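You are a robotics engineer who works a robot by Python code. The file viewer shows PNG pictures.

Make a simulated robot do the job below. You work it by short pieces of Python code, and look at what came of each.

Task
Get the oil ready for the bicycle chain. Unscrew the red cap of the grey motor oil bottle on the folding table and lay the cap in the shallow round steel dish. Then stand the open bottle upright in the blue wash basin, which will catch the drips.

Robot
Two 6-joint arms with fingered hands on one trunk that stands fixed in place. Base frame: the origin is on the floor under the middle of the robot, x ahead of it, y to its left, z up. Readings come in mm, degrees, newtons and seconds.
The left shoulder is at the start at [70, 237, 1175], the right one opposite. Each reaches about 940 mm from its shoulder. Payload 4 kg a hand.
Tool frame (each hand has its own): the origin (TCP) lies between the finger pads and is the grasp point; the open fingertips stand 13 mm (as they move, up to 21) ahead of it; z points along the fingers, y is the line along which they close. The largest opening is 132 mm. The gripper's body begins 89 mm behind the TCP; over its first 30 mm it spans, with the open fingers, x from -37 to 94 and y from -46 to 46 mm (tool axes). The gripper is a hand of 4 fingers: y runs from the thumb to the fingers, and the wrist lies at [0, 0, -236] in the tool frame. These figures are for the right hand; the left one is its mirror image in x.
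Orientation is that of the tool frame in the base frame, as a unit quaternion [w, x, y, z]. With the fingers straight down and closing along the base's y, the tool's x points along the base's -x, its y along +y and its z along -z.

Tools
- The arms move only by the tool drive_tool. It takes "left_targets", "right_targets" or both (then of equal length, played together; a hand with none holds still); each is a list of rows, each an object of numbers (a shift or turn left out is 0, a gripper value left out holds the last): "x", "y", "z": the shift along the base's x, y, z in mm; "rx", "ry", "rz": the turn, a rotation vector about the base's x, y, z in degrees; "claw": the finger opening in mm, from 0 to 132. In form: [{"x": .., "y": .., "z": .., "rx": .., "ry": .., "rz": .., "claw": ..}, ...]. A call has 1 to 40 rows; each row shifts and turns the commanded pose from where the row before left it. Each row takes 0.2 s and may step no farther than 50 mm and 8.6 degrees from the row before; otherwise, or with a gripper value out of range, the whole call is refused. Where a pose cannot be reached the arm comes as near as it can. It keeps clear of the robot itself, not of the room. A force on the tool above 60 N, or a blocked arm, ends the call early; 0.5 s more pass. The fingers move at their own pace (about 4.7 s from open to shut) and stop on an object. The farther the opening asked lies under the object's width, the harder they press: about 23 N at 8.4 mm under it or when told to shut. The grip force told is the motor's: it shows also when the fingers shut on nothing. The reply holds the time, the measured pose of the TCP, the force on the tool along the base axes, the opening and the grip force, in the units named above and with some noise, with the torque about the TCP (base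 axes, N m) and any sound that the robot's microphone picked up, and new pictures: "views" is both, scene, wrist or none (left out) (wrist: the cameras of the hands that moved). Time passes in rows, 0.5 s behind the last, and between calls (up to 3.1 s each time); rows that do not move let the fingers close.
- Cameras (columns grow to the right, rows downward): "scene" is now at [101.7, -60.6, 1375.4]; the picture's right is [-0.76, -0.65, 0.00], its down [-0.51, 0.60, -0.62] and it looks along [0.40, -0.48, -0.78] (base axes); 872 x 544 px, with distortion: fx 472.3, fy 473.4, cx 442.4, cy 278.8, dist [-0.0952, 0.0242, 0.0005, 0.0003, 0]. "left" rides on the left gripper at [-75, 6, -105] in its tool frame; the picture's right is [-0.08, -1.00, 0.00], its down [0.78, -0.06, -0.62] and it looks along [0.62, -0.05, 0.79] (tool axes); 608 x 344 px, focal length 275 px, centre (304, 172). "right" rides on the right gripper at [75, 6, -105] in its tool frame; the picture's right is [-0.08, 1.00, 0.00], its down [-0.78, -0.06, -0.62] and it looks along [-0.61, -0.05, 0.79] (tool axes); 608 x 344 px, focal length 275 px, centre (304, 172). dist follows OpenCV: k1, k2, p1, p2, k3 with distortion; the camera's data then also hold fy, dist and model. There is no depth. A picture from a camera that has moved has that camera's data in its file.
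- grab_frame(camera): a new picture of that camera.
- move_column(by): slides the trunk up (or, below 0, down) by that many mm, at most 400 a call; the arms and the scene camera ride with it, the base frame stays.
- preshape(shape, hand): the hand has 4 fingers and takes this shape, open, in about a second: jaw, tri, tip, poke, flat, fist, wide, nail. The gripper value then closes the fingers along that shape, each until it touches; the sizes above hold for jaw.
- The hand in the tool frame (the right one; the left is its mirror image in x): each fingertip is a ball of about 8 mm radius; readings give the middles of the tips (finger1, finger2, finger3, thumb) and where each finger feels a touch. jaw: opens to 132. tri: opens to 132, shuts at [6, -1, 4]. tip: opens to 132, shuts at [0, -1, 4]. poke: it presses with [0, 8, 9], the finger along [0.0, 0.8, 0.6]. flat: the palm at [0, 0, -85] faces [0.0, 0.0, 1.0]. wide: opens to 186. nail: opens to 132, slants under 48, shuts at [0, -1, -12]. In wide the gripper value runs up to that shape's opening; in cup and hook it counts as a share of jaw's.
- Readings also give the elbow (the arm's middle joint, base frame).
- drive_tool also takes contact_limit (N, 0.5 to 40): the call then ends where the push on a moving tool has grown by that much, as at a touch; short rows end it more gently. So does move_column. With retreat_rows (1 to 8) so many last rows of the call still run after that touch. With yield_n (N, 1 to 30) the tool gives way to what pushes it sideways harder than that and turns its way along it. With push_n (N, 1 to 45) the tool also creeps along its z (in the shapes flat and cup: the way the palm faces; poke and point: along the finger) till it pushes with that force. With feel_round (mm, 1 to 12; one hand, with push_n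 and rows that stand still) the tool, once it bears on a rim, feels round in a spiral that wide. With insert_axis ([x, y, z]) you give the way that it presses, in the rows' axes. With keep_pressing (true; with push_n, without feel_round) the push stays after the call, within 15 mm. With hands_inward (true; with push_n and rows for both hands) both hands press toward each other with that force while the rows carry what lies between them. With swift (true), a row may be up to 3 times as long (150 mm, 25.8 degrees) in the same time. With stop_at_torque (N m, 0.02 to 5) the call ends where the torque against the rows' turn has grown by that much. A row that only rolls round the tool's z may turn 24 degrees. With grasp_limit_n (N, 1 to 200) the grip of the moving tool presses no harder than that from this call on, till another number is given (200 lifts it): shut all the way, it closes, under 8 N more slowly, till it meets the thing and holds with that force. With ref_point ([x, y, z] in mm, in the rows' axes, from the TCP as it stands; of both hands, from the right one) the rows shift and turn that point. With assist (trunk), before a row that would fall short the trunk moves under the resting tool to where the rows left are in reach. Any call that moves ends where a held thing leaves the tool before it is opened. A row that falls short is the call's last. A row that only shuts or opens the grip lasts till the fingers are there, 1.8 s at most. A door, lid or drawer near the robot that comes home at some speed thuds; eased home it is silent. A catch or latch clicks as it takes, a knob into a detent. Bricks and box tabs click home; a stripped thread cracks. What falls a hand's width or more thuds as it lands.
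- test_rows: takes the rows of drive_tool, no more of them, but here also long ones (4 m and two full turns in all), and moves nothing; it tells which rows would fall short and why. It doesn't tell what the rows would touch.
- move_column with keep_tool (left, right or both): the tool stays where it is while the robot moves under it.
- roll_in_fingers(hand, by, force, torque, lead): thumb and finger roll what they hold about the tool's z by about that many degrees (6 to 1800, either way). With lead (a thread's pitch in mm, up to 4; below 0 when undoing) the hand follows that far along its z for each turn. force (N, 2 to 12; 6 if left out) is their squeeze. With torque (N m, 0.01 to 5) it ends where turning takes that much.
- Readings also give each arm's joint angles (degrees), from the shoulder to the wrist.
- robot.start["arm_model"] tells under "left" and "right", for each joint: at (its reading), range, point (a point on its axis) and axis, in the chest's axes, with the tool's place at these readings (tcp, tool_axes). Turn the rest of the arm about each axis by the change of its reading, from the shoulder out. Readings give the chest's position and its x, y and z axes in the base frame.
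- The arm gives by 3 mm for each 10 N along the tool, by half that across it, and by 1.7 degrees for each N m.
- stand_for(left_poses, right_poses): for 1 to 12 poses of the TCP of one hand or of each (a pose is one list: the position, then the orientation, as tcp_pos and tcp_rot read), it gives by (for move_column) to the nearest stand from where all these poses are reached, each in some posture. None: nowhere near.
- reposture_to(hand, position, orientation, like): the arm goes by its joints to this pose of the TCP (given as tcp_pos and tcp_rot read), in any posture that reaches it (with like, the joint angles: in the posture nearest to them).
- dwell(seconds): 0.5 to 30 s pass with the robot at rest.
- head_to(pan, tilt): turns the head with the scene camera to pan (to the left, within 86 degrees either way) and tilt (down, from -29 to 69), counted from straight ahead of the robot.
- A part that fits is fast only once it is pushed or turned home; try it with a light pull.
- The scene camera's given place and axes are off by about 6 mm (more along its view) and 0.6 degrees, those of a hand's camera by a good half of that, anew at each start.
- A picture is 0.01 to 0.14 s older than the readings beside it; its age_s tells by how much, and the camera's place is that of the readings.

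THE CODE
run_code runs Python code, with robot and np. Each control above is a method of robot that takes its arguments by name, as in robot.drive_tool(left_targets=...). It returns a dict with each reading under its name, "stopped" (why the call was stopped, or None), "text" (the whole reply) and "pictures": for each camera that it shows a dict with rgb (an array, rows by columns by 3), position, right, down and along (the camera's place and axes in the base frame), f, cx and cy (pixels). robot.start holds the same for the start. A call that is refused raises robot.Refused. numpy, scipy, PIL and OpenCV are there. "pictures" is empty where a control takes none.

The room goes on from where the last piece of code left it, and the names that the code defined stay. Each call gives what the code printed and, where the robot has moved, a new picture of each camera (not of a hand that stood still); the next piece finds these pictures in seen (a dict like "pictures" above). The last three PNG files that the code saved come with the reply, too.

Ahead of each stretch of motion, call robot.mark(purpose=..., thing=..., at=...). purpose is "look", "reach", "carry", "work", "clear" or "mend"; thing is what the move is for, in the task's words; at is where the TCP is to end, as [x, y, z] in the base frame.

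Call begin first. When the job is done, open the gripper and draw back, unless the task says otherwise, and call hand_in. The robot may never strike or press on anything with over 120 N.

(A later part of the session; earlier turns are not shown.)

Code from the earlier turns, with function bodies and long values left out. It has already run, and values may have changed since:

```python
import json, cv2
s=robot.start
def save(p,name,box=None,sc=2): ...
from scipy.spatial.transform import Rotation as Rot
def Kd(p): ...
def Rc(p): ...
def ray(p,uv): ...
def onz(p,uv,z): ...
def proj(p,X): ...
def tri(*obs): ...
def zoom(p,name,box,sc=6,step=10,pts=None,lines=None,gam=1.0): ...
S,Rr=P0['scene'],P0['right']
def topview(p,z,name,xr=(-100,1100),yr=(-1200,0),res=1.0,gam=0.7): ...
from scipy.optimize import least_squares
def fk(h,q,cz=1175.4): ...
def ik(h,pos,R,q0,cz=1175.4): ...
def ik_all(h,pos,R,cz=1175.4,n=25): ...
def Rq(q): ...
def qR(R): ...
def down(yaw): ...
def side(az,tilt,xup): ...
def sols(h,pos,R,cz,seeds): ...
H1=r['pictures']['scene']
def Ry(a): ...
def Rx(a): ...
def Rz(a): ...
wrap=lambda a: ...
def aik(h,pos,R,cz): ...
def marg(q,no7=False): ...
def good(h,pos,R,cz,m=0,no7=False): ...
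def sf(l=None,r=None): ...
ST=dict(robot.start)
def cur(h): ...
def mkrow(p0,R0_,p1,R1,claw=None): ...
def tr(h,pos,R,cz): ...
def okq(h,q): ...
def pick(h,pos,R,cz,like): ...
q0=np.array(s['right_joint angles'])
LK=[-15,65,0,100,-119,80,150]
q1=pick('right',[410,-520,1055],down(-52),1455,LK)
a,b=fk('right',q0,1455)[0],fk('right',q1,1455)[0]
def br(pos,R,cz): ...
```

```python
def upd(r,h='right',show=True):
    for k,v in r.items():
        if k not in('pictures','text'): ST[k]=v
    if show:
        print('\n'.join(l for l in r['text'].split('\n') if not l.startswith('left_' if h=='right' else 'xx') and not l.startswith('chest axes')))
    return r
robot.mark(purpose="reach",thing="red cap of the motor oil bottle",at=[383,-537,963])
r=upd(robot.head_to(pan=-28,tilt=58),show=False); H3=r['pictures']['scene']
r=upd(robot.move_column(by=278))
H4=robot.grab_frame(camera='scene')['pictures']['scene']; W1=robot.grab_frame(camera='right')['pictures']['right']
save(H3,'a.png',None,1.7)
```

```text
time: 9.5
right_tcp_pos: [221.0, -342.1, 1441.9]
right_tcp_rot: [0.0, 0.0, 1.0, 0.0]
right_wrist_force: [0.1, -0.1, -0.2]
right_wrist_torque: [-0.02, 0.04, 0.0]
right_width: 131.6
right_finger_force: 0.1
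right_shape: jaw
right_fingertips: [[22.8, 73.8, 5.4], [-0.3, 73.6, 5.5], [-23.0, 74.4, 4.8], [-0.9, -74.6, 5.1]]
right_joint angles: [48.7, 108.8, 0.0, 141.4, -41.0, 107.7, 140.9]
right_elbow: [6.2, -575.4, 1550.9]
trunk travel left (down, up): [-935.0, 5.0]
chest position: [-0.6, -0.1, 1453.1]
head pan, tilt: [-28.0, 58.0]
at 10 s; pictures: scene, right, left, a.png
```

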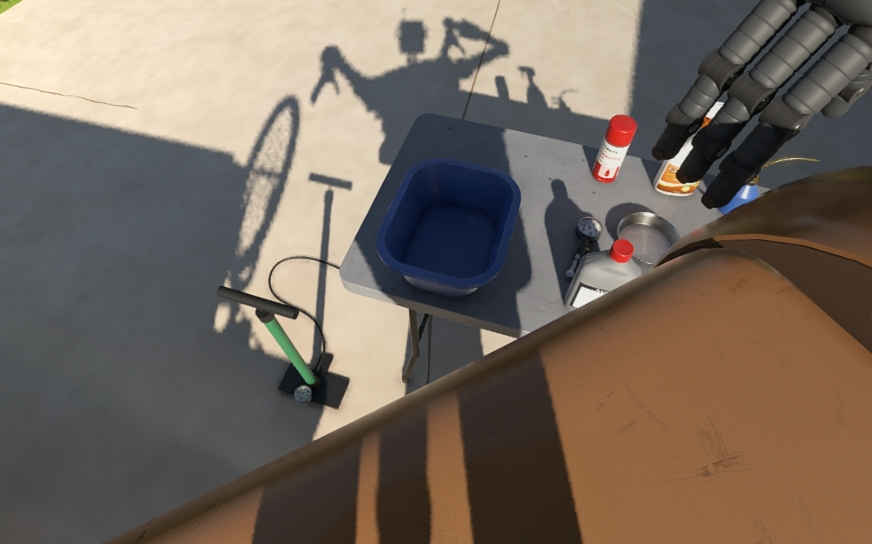

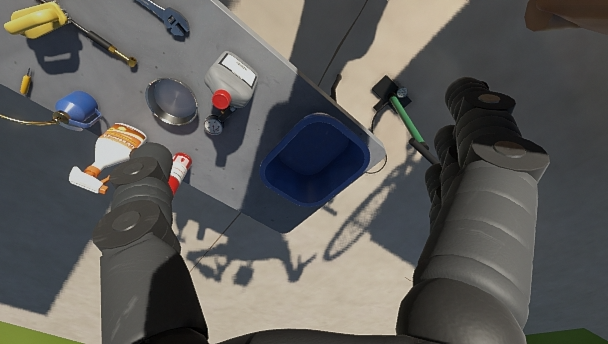

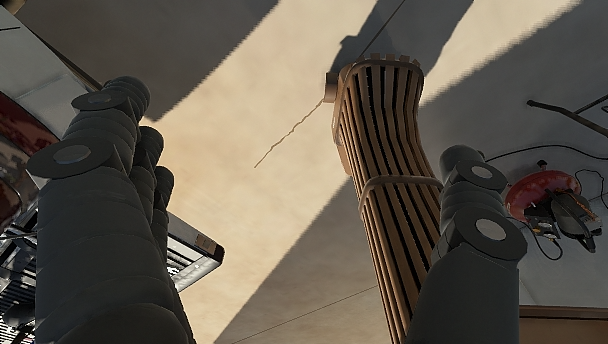

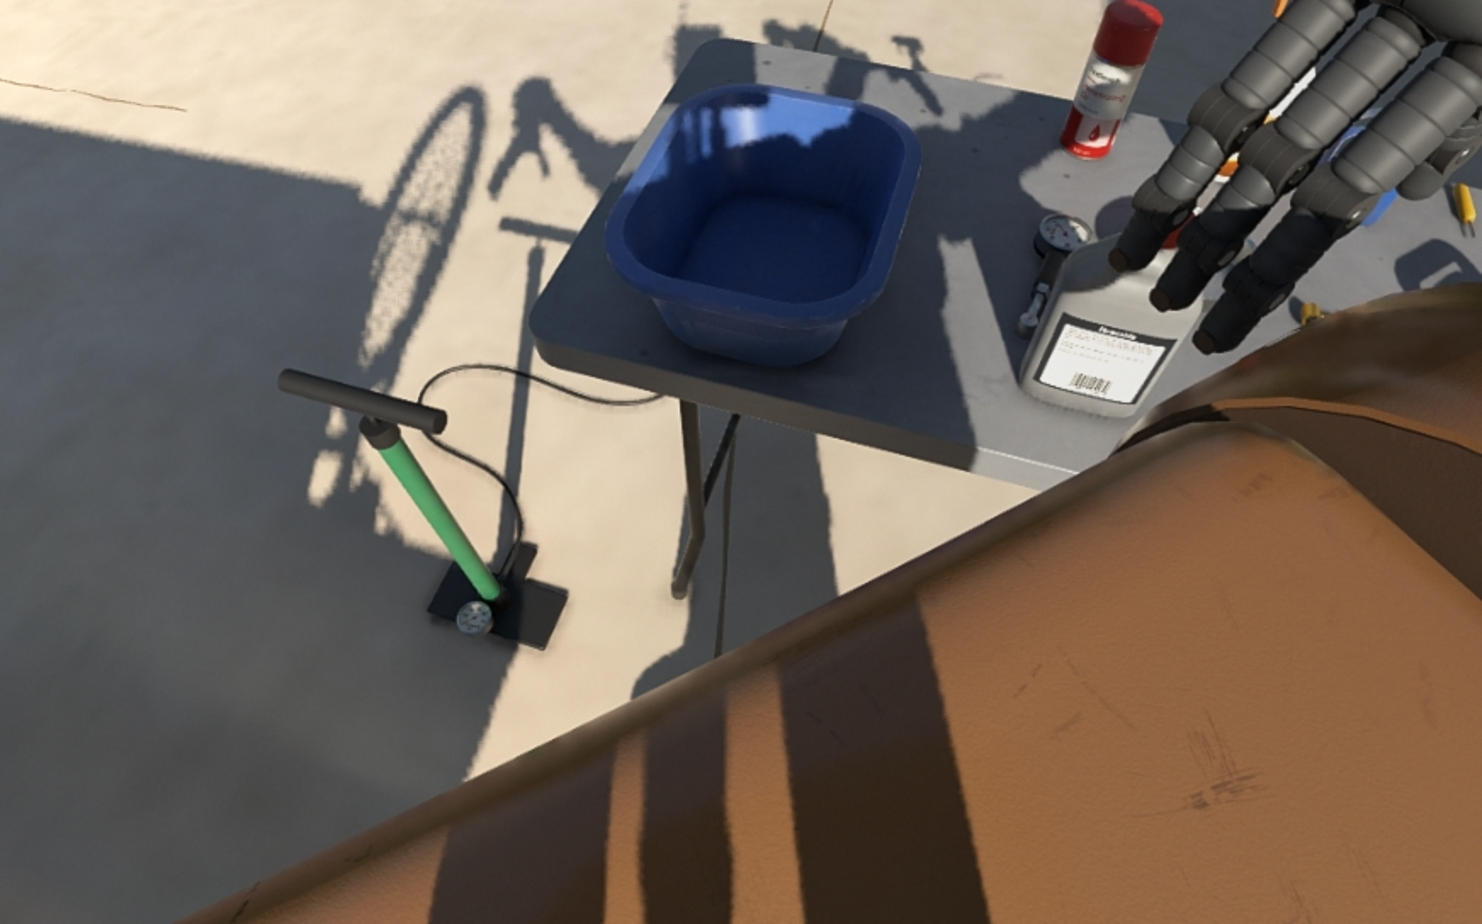

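```python
zoom(H4,'a.png',(550,190,700,320),8)
zoom(W1,'b.png',(135,40,275,145),9)
zoom(H3,'c.png',(580,110,740,260),7)
```

```text
at 10 s; pictures: a.png, b.png, c.png
```

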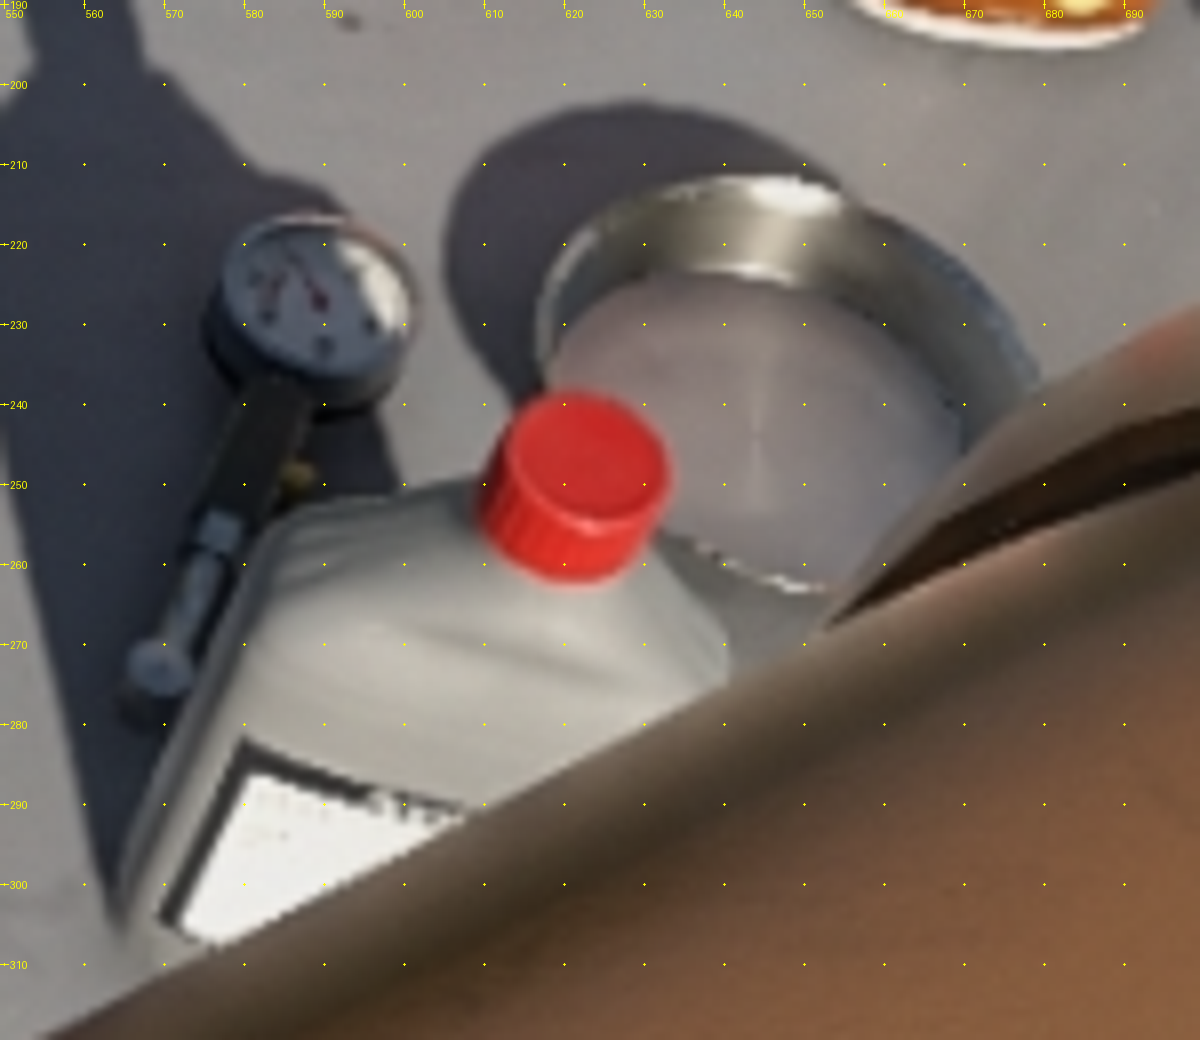

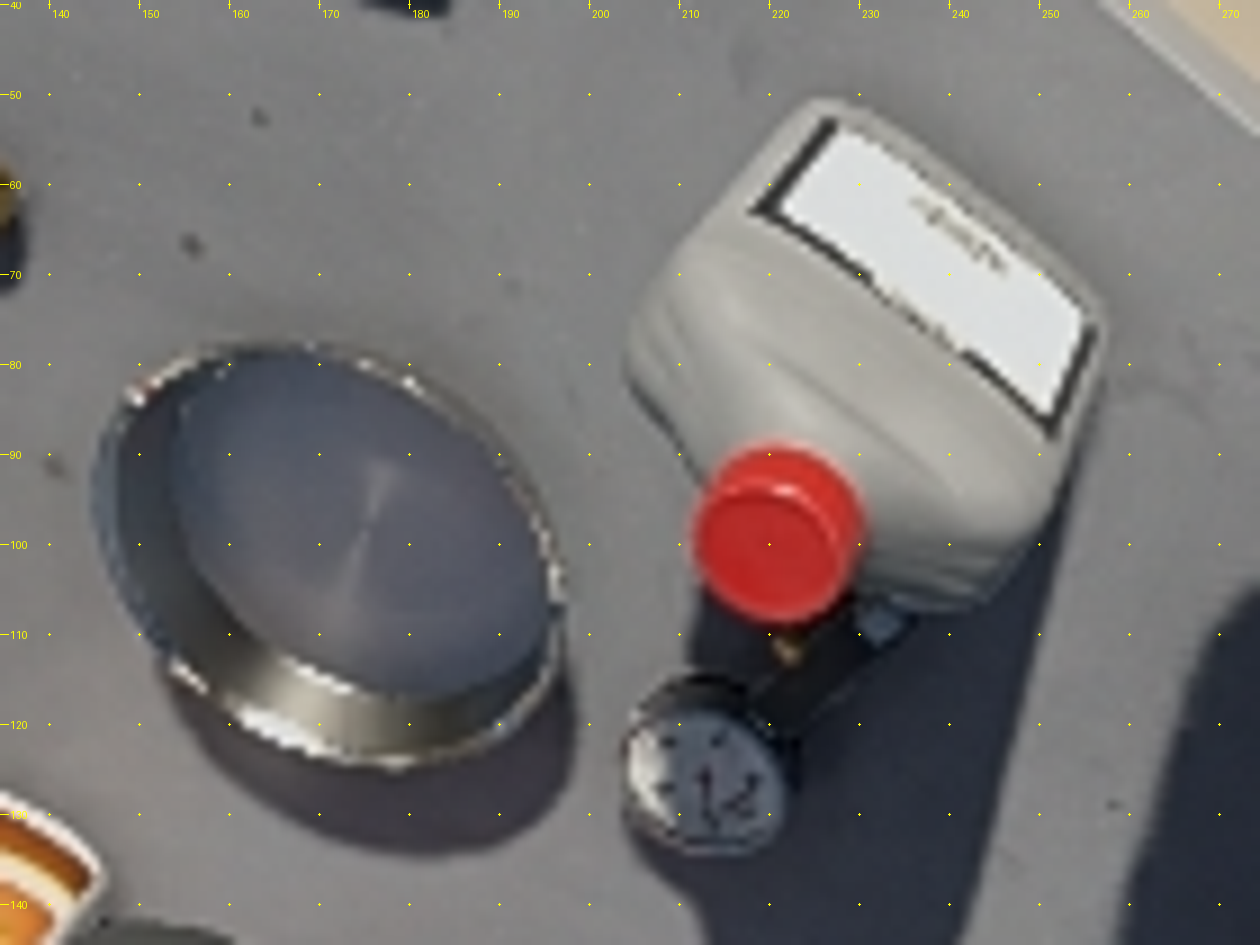

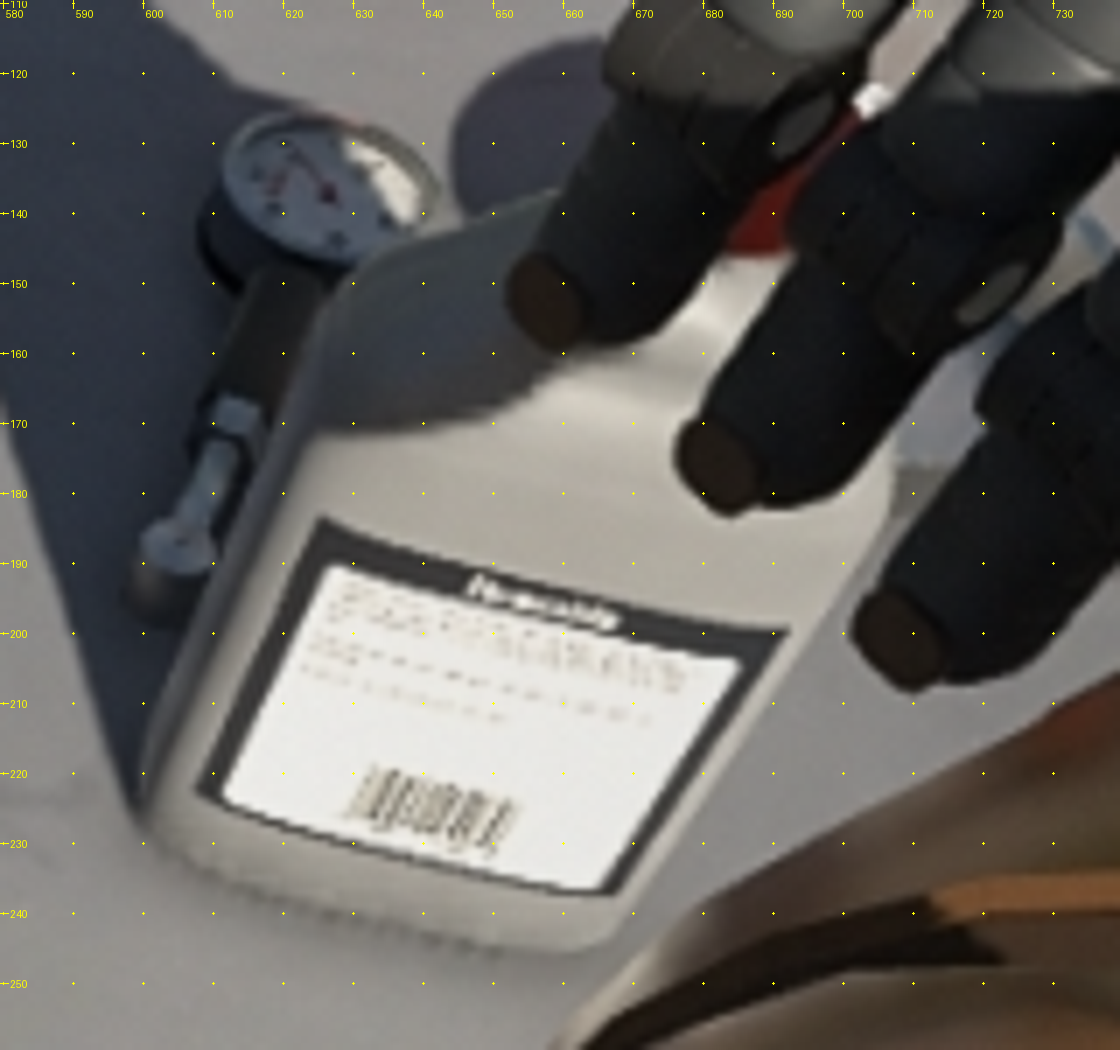

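```python
V={'S':(S,'s'),'H3':(H3,'s'),'H4':(H4,'s'),'W0':(Rr,'w'),'W1':(W1,'w')}
OBS={
'TL':{'S':(473.5,216),'W0':(228.3,148),'H3':(625.3,183.3),'H4':(579.7,281.7),'W1':(251.7,88.3)},
'BL':{'S':(470.7,256),'W0':(237.5,122),'H3':(607.2,223),'H4':(568.8,304.3),'W1':(256.5,76)},
'TR':{'W0':(175.7,115.3),'H3':(692.6,199.7),'W1':(217.7,63)},
'BR':{'W0':(193.6,93.3),'H3':(667.6,237.5),'W1':(226,52.3)},
'bar':{'S':(501.5,248.5),'W0':(214.5,111.3),'H3':(641.3,225),'W1':(241,65.5)},
'gauge':{'S':(464.7,172.8),'H3':(626.5,137),'H4':(589.4,227),'W1':(212.9,125.6)},
'cap':{'W0':(175.8,180),'H4':(623,246.7),'W1':(220,101)},
'spot':{'S':(574,192),'W0':(99.5,109),'W1':(155.8,66.8)},
'spot2':{'W0':(107.5,91.2),'W1':(163.3,52.6)},
'spot3':{'W0':(83,139),'W1':(140.5,91.4)},
'near':{'S':(247.6,307.4),'W0':(377.3,187.8)},
'far':{'S':(303,130),'W0':(255,265.7)},
'brass':{'H4':(586.6,248.8),'W1':(222.2,111.8)},
'dishc':{'H4':(644,243),'W1':(175,98.7)},
}
def adj(p,e):
    q=dict(p);R=Rc(p)@Rot.from_rotvec(np.radians(e[3:])).as_matrix()
    q['position']=np.array(p['position'])+Rc(p)@e[:3]; q['right'],q['down'],q['along']=R.T
    return q
def BA(extra=None):
    global E,PT
    names=list(OBS); X0=[tri(*[(V[v][0],uv) for v,uv in OBS[n].items()])[0] for n in names]
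    def f(x):
        e={'s':x[:6],'w':x[6:12]}; A={v:adj(p,e[c]) for v,(p,c) in V.items()}
        r=list(x[:6]/[4,4,6,.4,.4,.4])+list(x[6:12]/[2.2,2.2,3.5,.22,.22,.22])
        P=dict(zip(names,x[12:].reshape(-1,3)))
        for n in names:
            for v,uv in OBS[n].items(): r+=list((proj(A[v],P[n])[0]-uv)/.5)
        if extra: r+=extra(P)
        return np.array(r)
    o=least_squares(f,np.r_[np.zeros(12),np.ravel(X0)],loss='soft_l1',f_scale=2)
    E={'s':o.x[:6],'w':o.x[6:12]}; PT=dict(zip(names,o.x[12:].reshape(-1,3)))
    sd=np.sqrt(np.diag(np.linalg.inv(o.jac.T@o.jac)))[12:].reshape(-1,3)
    print({k:np.round(v,2).tolist() for k,v in E.items()},'rms',np.sqrt(np.mean(o.fun[12:]**2))*.5)
    for n,d in zip(names,sd): print(n,PT[n],d)
BA()
```

```text
{'s': [0.2, 3.6, -2.84, -0.44, -0.05, -0.05], 'w': [0.67, 0.1, -0.16, -0.25, -0.16, -0.02]} rms 0.20933792137166354
TL [ 404.8 -492.3  859.8] [2.8 3.  3.4]
BL [ 406.1 -494.6  762.6] [2.9 3.3 3.9]
TR [ 335.5 -563.1  858.5] [2.6 3.4 3.6]
BR [ 336.  -563.7  765.2] [2.7 3.6 4.1]
bar [ 368.  -527.3  782.2] [2.7 3.4 3.9]
gauge [ 554.6 -663.6  760.2] [3.7 4.4 4.2]
cap [ 387.9 -543.9  964.3] [3.  3.3 3.7]
spot [ 365.  -783.5  738.7] [3.  5.2 4.9]
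spot2 [ 328.3 -744.5  742.1] [3.5 6.1 7.5]
spot3 [ 432.1 -859.   740.4] [4.3 6.7 6.8]
near [ 634.8 -184.3  734.5] [5.2 2.7 5.7]
far [ 965.1 -569.5  733. ] [11.2  6.1  7.9]
brass [ 510.  -623.   753.9] [5.  5.7 8.5]
dishc [ 457.6 -754.6  755.6] [4.9 7.3 9.4]
at 10 s; pictures: none, as the robot has not moved
```

```python
pre=[400,-532,1025]; Rp=down(-48)
q=br(pre,Rp,1453); print(q, br([388,-544,955],down(-55),1453))
robot.mark(purpose="reach",thing="red cap of the motor oil bottle",at=[388,-544,955])
r=upd(robot.reposture_to(hand='right',position=pre,orientation=qR(Rp),like=[float(v) for v in q]))
W2=robot.grab_frame(camera='right')['pictures']['right']
zoom(W2,'a.png',(150,0,460,260),4.5,20)
```

```text
[ -16.2   72.7    0.   103.5 -110.5   78.2  151.1] [ -14.7   60.6    0.    96.2 -120.6   78.4  150.5]
time: 13.4
right_tcp_pos: [400.1, -532.5, 1024.1]
right_tcp_rot: [0.001, 0.408, 0.913, 0.001]
right_wrist_force: [-0.2, 0.0, 0.4]
right_wrist_torque: [-0.02, -0.01, -0.01]
right_width: 131.6
right_finger_force: 0.1
right_shape: jaw
right_fingertips: [[22.8, 73.8, 5.4], [-0.3, 73.6, 5.5], [-23.0, 74.4, 4.8], [-0.9, -74.6, 5.1]]
right_joint angles: [-16.7, 73.0, 0.0, 103.4, -110.2, 77.5, 151.3]
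right_elbow: [71.5, -579.7, 1345.7]
trunk travel left (down, up): [-935.0, 5.0]
chest position: [-0.3, 1.0, 1453.4]
head pan, tilt: [-28.0, 58.0]
at 13 s; pictures: scene, right, a.png
```

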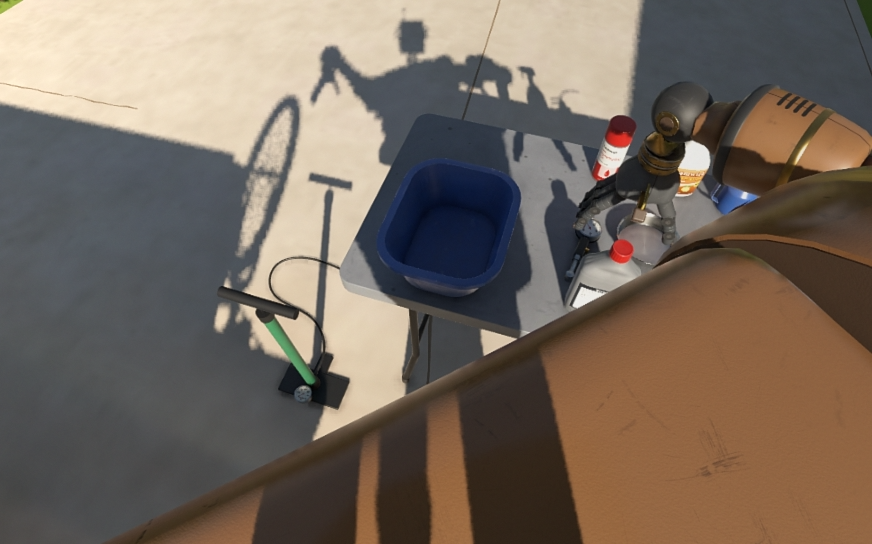

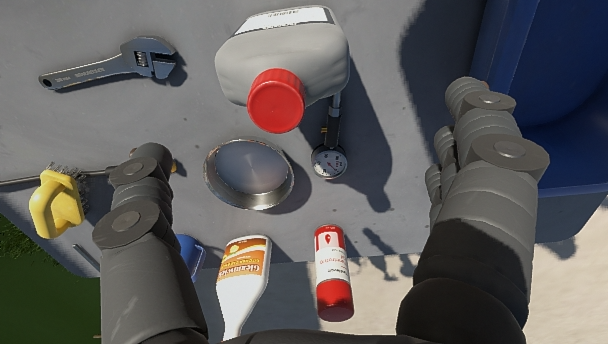

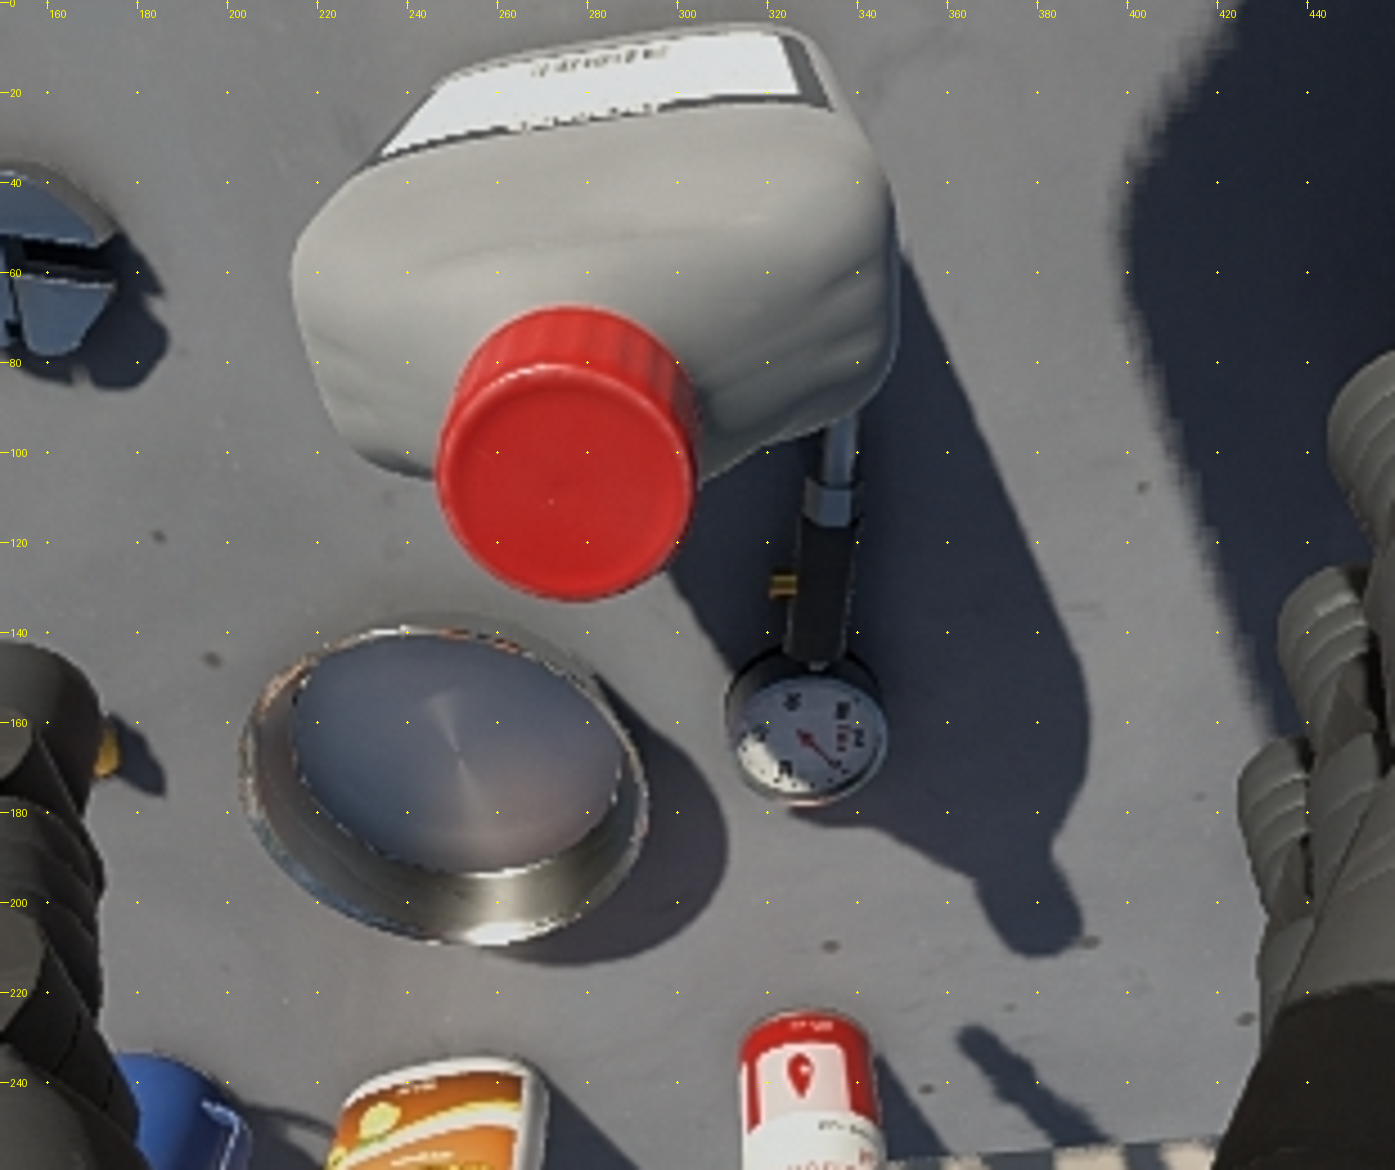

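```python
V['W2']=(W2,'w')
for n,uv in {'TL':(335,23.8),'BL':(325.5,7),'TR':(229,38),'bar':(282.5,13),'gauge':(328.4,163.6),'cap':(275.5,107.8),'spot':(196.6,146),'spot2':(184.7,118.7),'brass':(323,129.4)}.items(): OBS[n]['W2']=uv
OBS.pop('dishc')
BA()
def redmask(p):
    a=p['rgb'].astype(float); return a[...,0]-np.maximum(a[...,1],a[...,2])
def red_contour(p,c,rad,thr=60):
    m=redmask(p); k=8
    x0,y0=max(0,int(c[0]-rad)),max(0,int(c[1]-rad))
    sub=cv2.resize(m[y0:int(c[1]+rad),x0:int(c[0]+rad)],None,fx=k,fy=k,interpolation=cv2.INTER_CUBIC)
    cs,_=cv2.findContours((sub>thr).astype(np.uint8),cv2.RETR_EXTERNAL,cv2.CHAIN_APPROX_NONE)
    c=max(cs,key=cv2.contourArea)[:,0].astype(float)
    return (c+.5)/k-.5+[x0,y0]
TH=np.linspace(0,2*np.pi,73)
def circ(c,r): return np.array(c)+r*np.c_[np.cos(TH),np.sin(TH),0*TH]
DIRS=np.c_[np.cos(TH[:-1:3]),np.sin(TH[:-1:3])]
cons={v:red_contour(V[v][0],OBS['cap'][v],rad) for v,rad in (('W1',18),('H4',22),('W2',50))}
def f(x):
    r=[]
    for v,c in cons.items():
        p=adj(V[v][0],E[V[v][1]]); uv=proj(p,np.r_[circ(x[:3],x[3]),circ(x[:3]-[0,0,x[4]],x[3])])
        r+=list((uv@DIRS.T).max(0)-(c@DIRS.T).max(0))
    return r
o=least_squares(f,[388,-544,964,18,22]);print(o.x,np.std(o.fun))
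A2=adj(W2,E['w'])
rim=[(202.5,169),(240,138.5),(293.3,178),(257,209.5),(215,147),(280,150),(216,195),(282,201)]
flo=[(214.5,163),(287,173),(255,193.5),(228,185),(220,149),(277,188)]
def fitc(P):
    P=np.array(P);o=least_squares(lambda x:np.linalg.norm(P[:,:2]-x[:2],axis=1)-x[2],[*P[:,:2].mean(0),50]);return o.x,np.abs(o.fun).max()
for z in (760,770): print('rim',z,fitc([onz(A2,u,z) for u in rim]))
print('floor',fitc([onz(A2,u,742) for u in flo]))
zoom(A2,'a.png',(200,0,360,150),7,10,lines=[circ(o.x[:3],o.x[3]),circ(o.x[:3]-[0,0,o.x[4]],o.x[3])])
```

```text
{'s': [-0.94, 3.38, -0.97, -0.51, 0.02, -0.06], 'w': [1.21, 0.12, -0.96, -0.2, -0.04, -0.03]} rms 0.3751198362465442
TL [ 405.4 -491.8  858.3] [1.2 1.2 2.7]
BL [ 404.  -492.   764.9] [1.3 1.2 2.8]
TR [ 335.6 -560.2  858.4] [1.2 1.1 2.8]
BR [ 335.4 -561.8  765.6] [1.5 2.  3.7]
bar [ 366.7 -524.5  784. ] [1.1 1.1 2.7]
gauge [ 554.3 -663.1  758.8] [2.3 2.3 3.8]
cap [ 387.4 -543.4  964.3] [1.3 1.3 2.9]
spot [ 364.5 -780.9  738.9] [1.4 2.1 3.4]
spot2 [ 328.6 -743.8  739.7] [1.2 2.  3.7]
spot3 [ 431.3 -855.9  741.3] [3.4 5.7 6.8]
near [ 629.8 -183.3  739.2] [4.  1.9 5. ]
far [ 955.7 -564.3  737.7] [9.5 5.1 7.3]
brass [ 506.5 -619.5  757.5] [3.1 3.2 7. ]
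[ 387.  -543.9  964.5   18.5   23.7] 0.3605612405058008
rim 760 (array([ 463.3, -769.1,   78.6]), np.float64(1.9314430486930263))
rim 770 (array([ 460.4, -761. ,   76.5]), np.float64(1.8791765952200166))
floor (array([ 460.7, -761.4,   63.4]), np.float64(1.0879035372826138))
at 13 s; pictures: a.png
```

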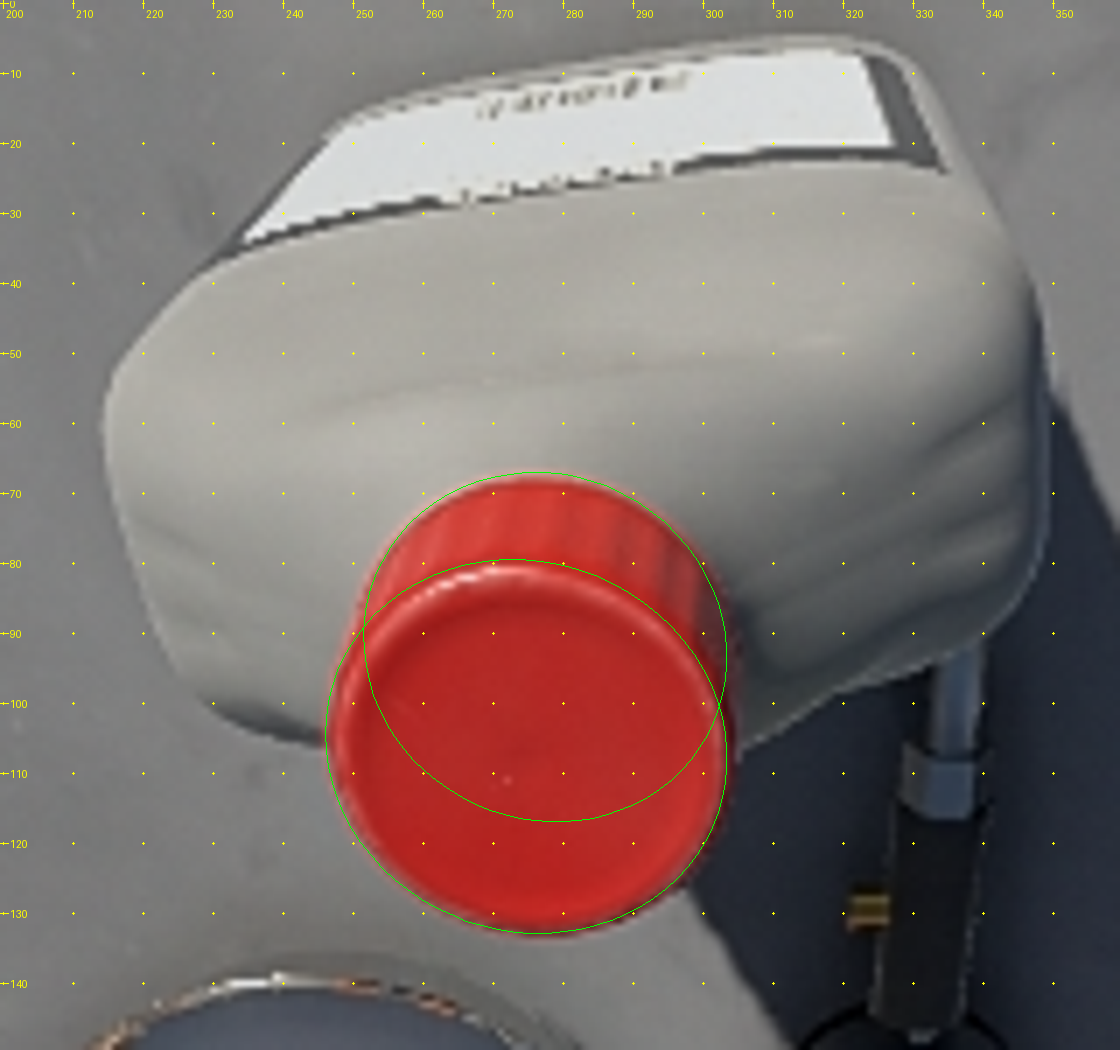

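```python
from scipy.spatial.transform import Slerp
from scipy.interpolate import PchipInterpolator
def path_rows(h,way,n,claw=None,start=None,ease=True):
    p0,Ra=start or cur(h)
    P=[p0]+[np.array(w[0],float) for w in way]; Rs=[Ra]+[w[1] for w in way]
    d=[max(np.linalg.norm(P[i+1]-P[i]),4*np.degrees(Rot.from_matrix(Rs[i+1]@Rs[i].T).magnitude()),1e-3) for i in range(len(way))]
    u=np.r_[0,np.cumsum(d)];u/=u[-1]
    fp=PchipInterpolator(u,np.array(P)); fr=Slerp(u,Rot.from_matrix(np.array(Rs)))
    t=np.linspace(0,1,n+1)
    if ease: t=0.35*t+0.65*(3*t*t-2*t**3)
    t=np.clip(t,0,1)
    ps=fp(t);rs=fr(t).as_matrix()
    rows=[mkrow(ps[i],rs[i],ps[i+1],rs[i+1],claw) for i in range(n)]
    return rows,ps,rs
CAP=np.array([387.2,-543.7,964.5])
rows,ps,rs=path_rows('right',[([388,-543,978],down(-60)),([387.8,-543.2,960],down(-64))],12,claw=54)
print([br(p,R,1453).round().tolist() for p,R in zip(ps[::3],rs[::3])])
print(robot.test_rows(right_targets=rows)['text'])
r=upd(robot.drive_tool(right_targets=rows,views='wrist'))
W3=r['pictures']['right'];A3=adj(W3,E['w'])
zoom(A3,'a.png',(170,20,440,300),4.5,20,lines=[circ(CAP,18.4),circ(CAP-[0,0,23.7],18.4)])
```

```text
[[-16.0, 73.0, 0.0, 103.0, -110.0, 78.0, 151.0], [-18.0, 72.0, 0.0, 102.0, -111.0, 76.0, 153.0], [-18.0, 69.0, 0.0, 101.0, -114.0, 76.0, 156.0], [-16.0, 65.0, 0.0, 98.0, -117.0, 78.0, 159.0], [-15.0, 62.0, 0.0, 97.0, -120.0, 78.0, 160.0]]
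every row is in reach
right fingertips at the last pose, as now bent (base frame): [[444.0, -489.0, 956.0], [454.0, -510.0, 956.0], [464.0, -531.0, 956.0], [320.0, -576.0, 957.0]]
time: 16.2
right_tcp_pos: [388.6, -542.7, 959.6]
right_tcp_rot: [-0.004, 0.528, 0.849, -0.001]
right_wrist_force: [-0.1, 0.1, 0.3]
right_wrist_torque: [0.0, -0.03, -0.02]
right_width: 53.2
right_finger_force: 0.0
right_shape: jaw
right_fingertips: [[22.3, 35.4, 5.6], [0.5, 34.7, 4.8], [-23.6, 35.4, 5.0], [0.4, -36.3, 3.6]]
right_joint angles: [-14.7, 61.4, 0.0, 96.9, -119.9, 79.0, 159.9]
right_elbow: [57.5, -552.2, 1279.6]
right joints allow a turn about the tool's z of: [10.0, -330.0]
trunk travel left (down, up): [-935.0, 5.0]
chest position: [-0.2, 0.8, 1453.4]
head pan, tilt: [-28.0, 58.0]
at 16 s; pictures: scene, right, a.png
```

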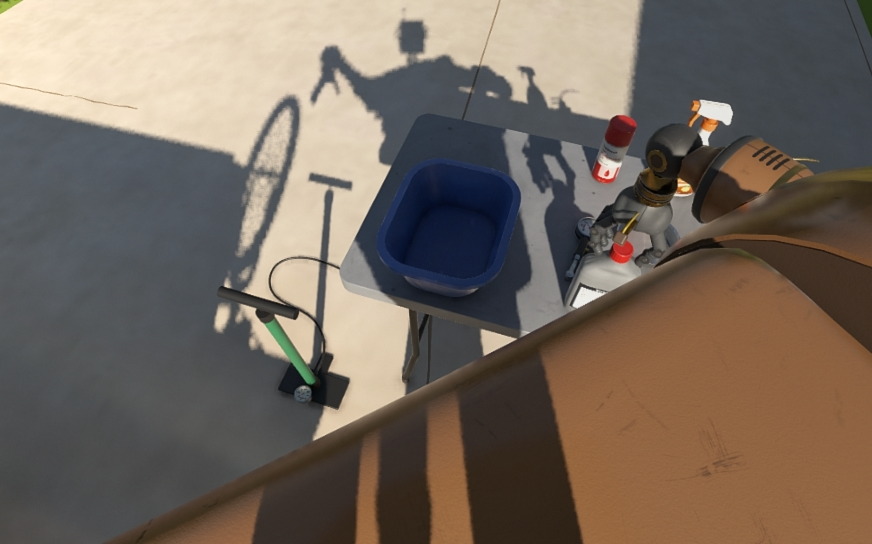

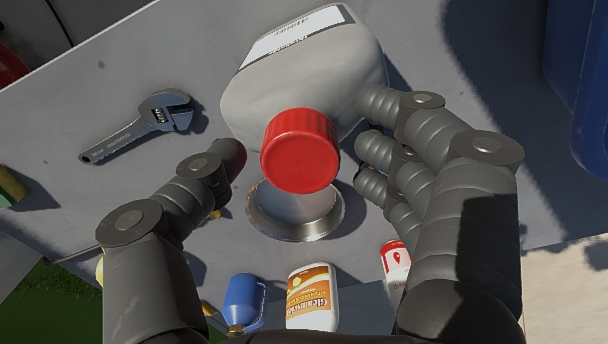

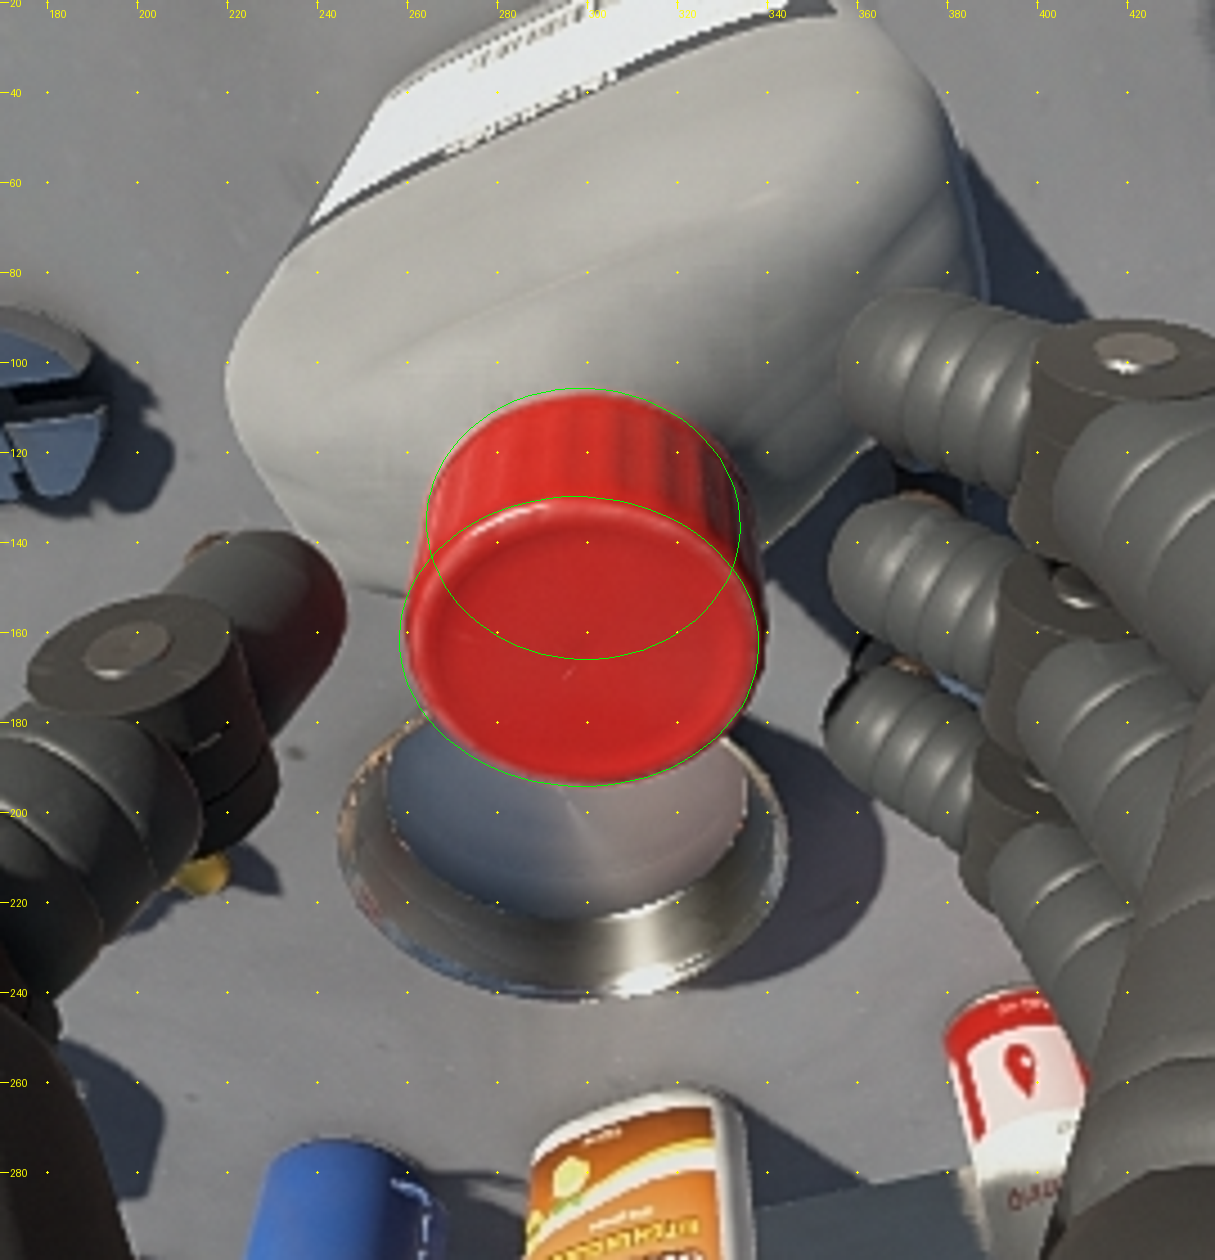

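```python
r=upd(robot.drive_tool(right_targets=[dict(claw=0)],views='wrist'))
```

```text
time: 19.6
right_tcp_pos: [388.7, -542.9, 959.3]
right_tcp_rot: [-0.003, 0.528, 0.849, -0.001]
right_wrist_force: [-0.3, 0.4, -0.1]
right_mean force: [-0.18, 0.07, 0.04]
right_wrist_torque: [0.03, -0.01, 0.04]
right_width: 24.9
right_finger_force: 16.3
right_shape: jaw
right_fingertips: [[23.0, 6.1, 5.5], [-0.1, 26.4, 4.8], [-22.7, 14.9, 4.7], [0.2, -26.1, 3.2]]
right_touch: [[17.5, 5.1, 4.0], [-0.2, 19.8, 4.6], [-19.4, 10.4, 5.0], [1.1, -19.3, 2.4]]
right_joint angles: [-14.8, 61.5, 0.0, 96.9, -119.8, 78.9, 159.9]
right_elbow: [54.4, -551.3, 1280.7]
right joints allow a turn about the tool's z of: [10.0, -330.0]
trunk travel left (down, up): [-935.0, 5.0]
chest position: [0.9, -0.6, 1453.5]
head pan, tilt: [-28.0, 58.0]
at 20 s; pictures: scene, right
```

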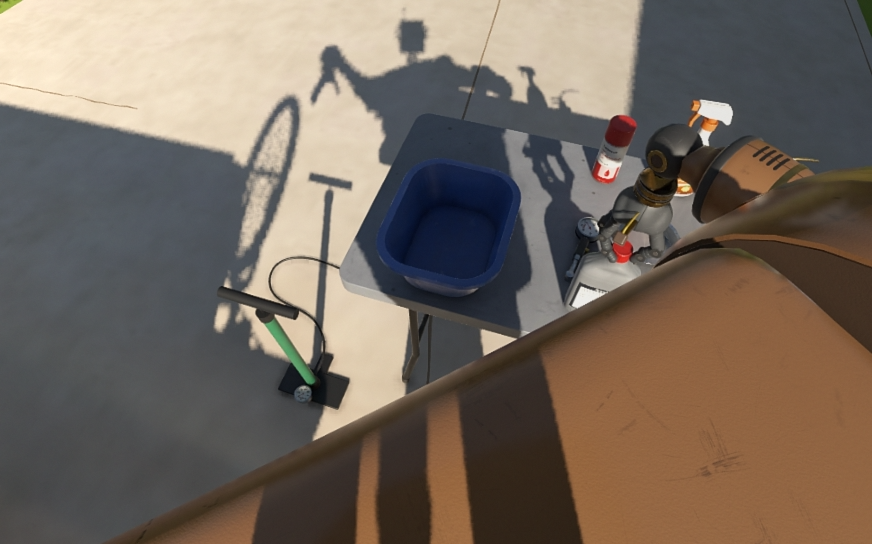

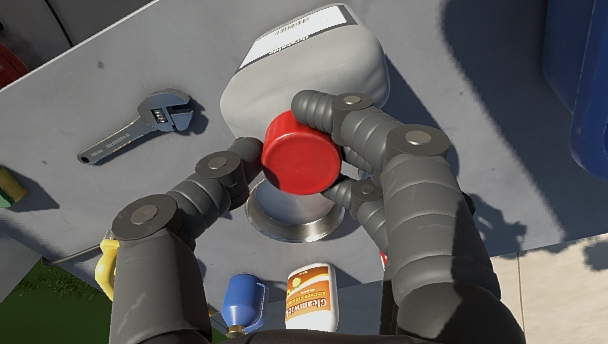

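```python
def capc():
    T=np.array(ST['right_fingertips']);o=least_squares(lambda x:np.linalg.norm(T[:,:2]-x[:2],axis=1)-x[2],[0,0,26]);return o.x
c=capc();p,R=cur('right');ref=R@np.array([c[0],c[1],0]);print(c,p+ref)
robot.mark(purpose="work",thing="red cap of the motor oil bottle",at=[388,-543,957])
rows=[dict(x=0)]*4+[dict(rz=5)]*5
r=upd(robot.drive_tool(right_targets=rows,push_n=18,keep_pressing=True,ref_point=[float(v) for v in ref],views='both'))
zoom(r['pictures']['scene'],'a.png',(550,190,700,320),6)
W4=r['pictures']['right'];A4=adj(W4,E['w'])
zoom(A4,'b.png',(170,0,440,260),4,20,lines=[circ(CAP,18.4),np.array([PT[k] for k in('TL','TR','BR','BL','TL')])])
```

```text
[-1.9 -0.  26. ] [ 389.5 -544.6  959.3]
time: 21.8
right_tcp_pos: [388.4, -540.9, 957.5]
right_tcp_rot: [0.005, 0.336, 0.942, -0.001]
right_wrist_force: [0.6, 1.4, 16.8]
right_still pressing with: 18
right_wrist_torque: [0.03, -0.12, -0.22]
right_width: 25.8
right_finger_force: 22.8
right_shape: jaw
right_fingertips: [[23.1, 3.9, 3.0], [-0.1, 26.4, 4.8], [-23.2, 13.9, 4.5], [-0.2, -24.7, 3.4]]
right_touch: [[16.5, 3.1, 2.7], [-0.6, 19.8, 4.8], [-19.3, 10.6, 5.3], [-0.2, -18.4, 2.7]]
right_joint angles: [-14.8, 60.7, 0.0, 96.6, -120.8, 78.2, 135.1]
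right_elbow: [56.1, -548.2, 1277.7]
right joints allow a turn about the tool's z of: [30.0, -300.0]
trunk travel left (down, up): [-935.0, 5.0]
chest position: [-1.5, 2.8, 1453.9]
head pan, tilt: [-28.0, 58.0]
at 22 s; pictures: scene, right, a.png, b.png
```

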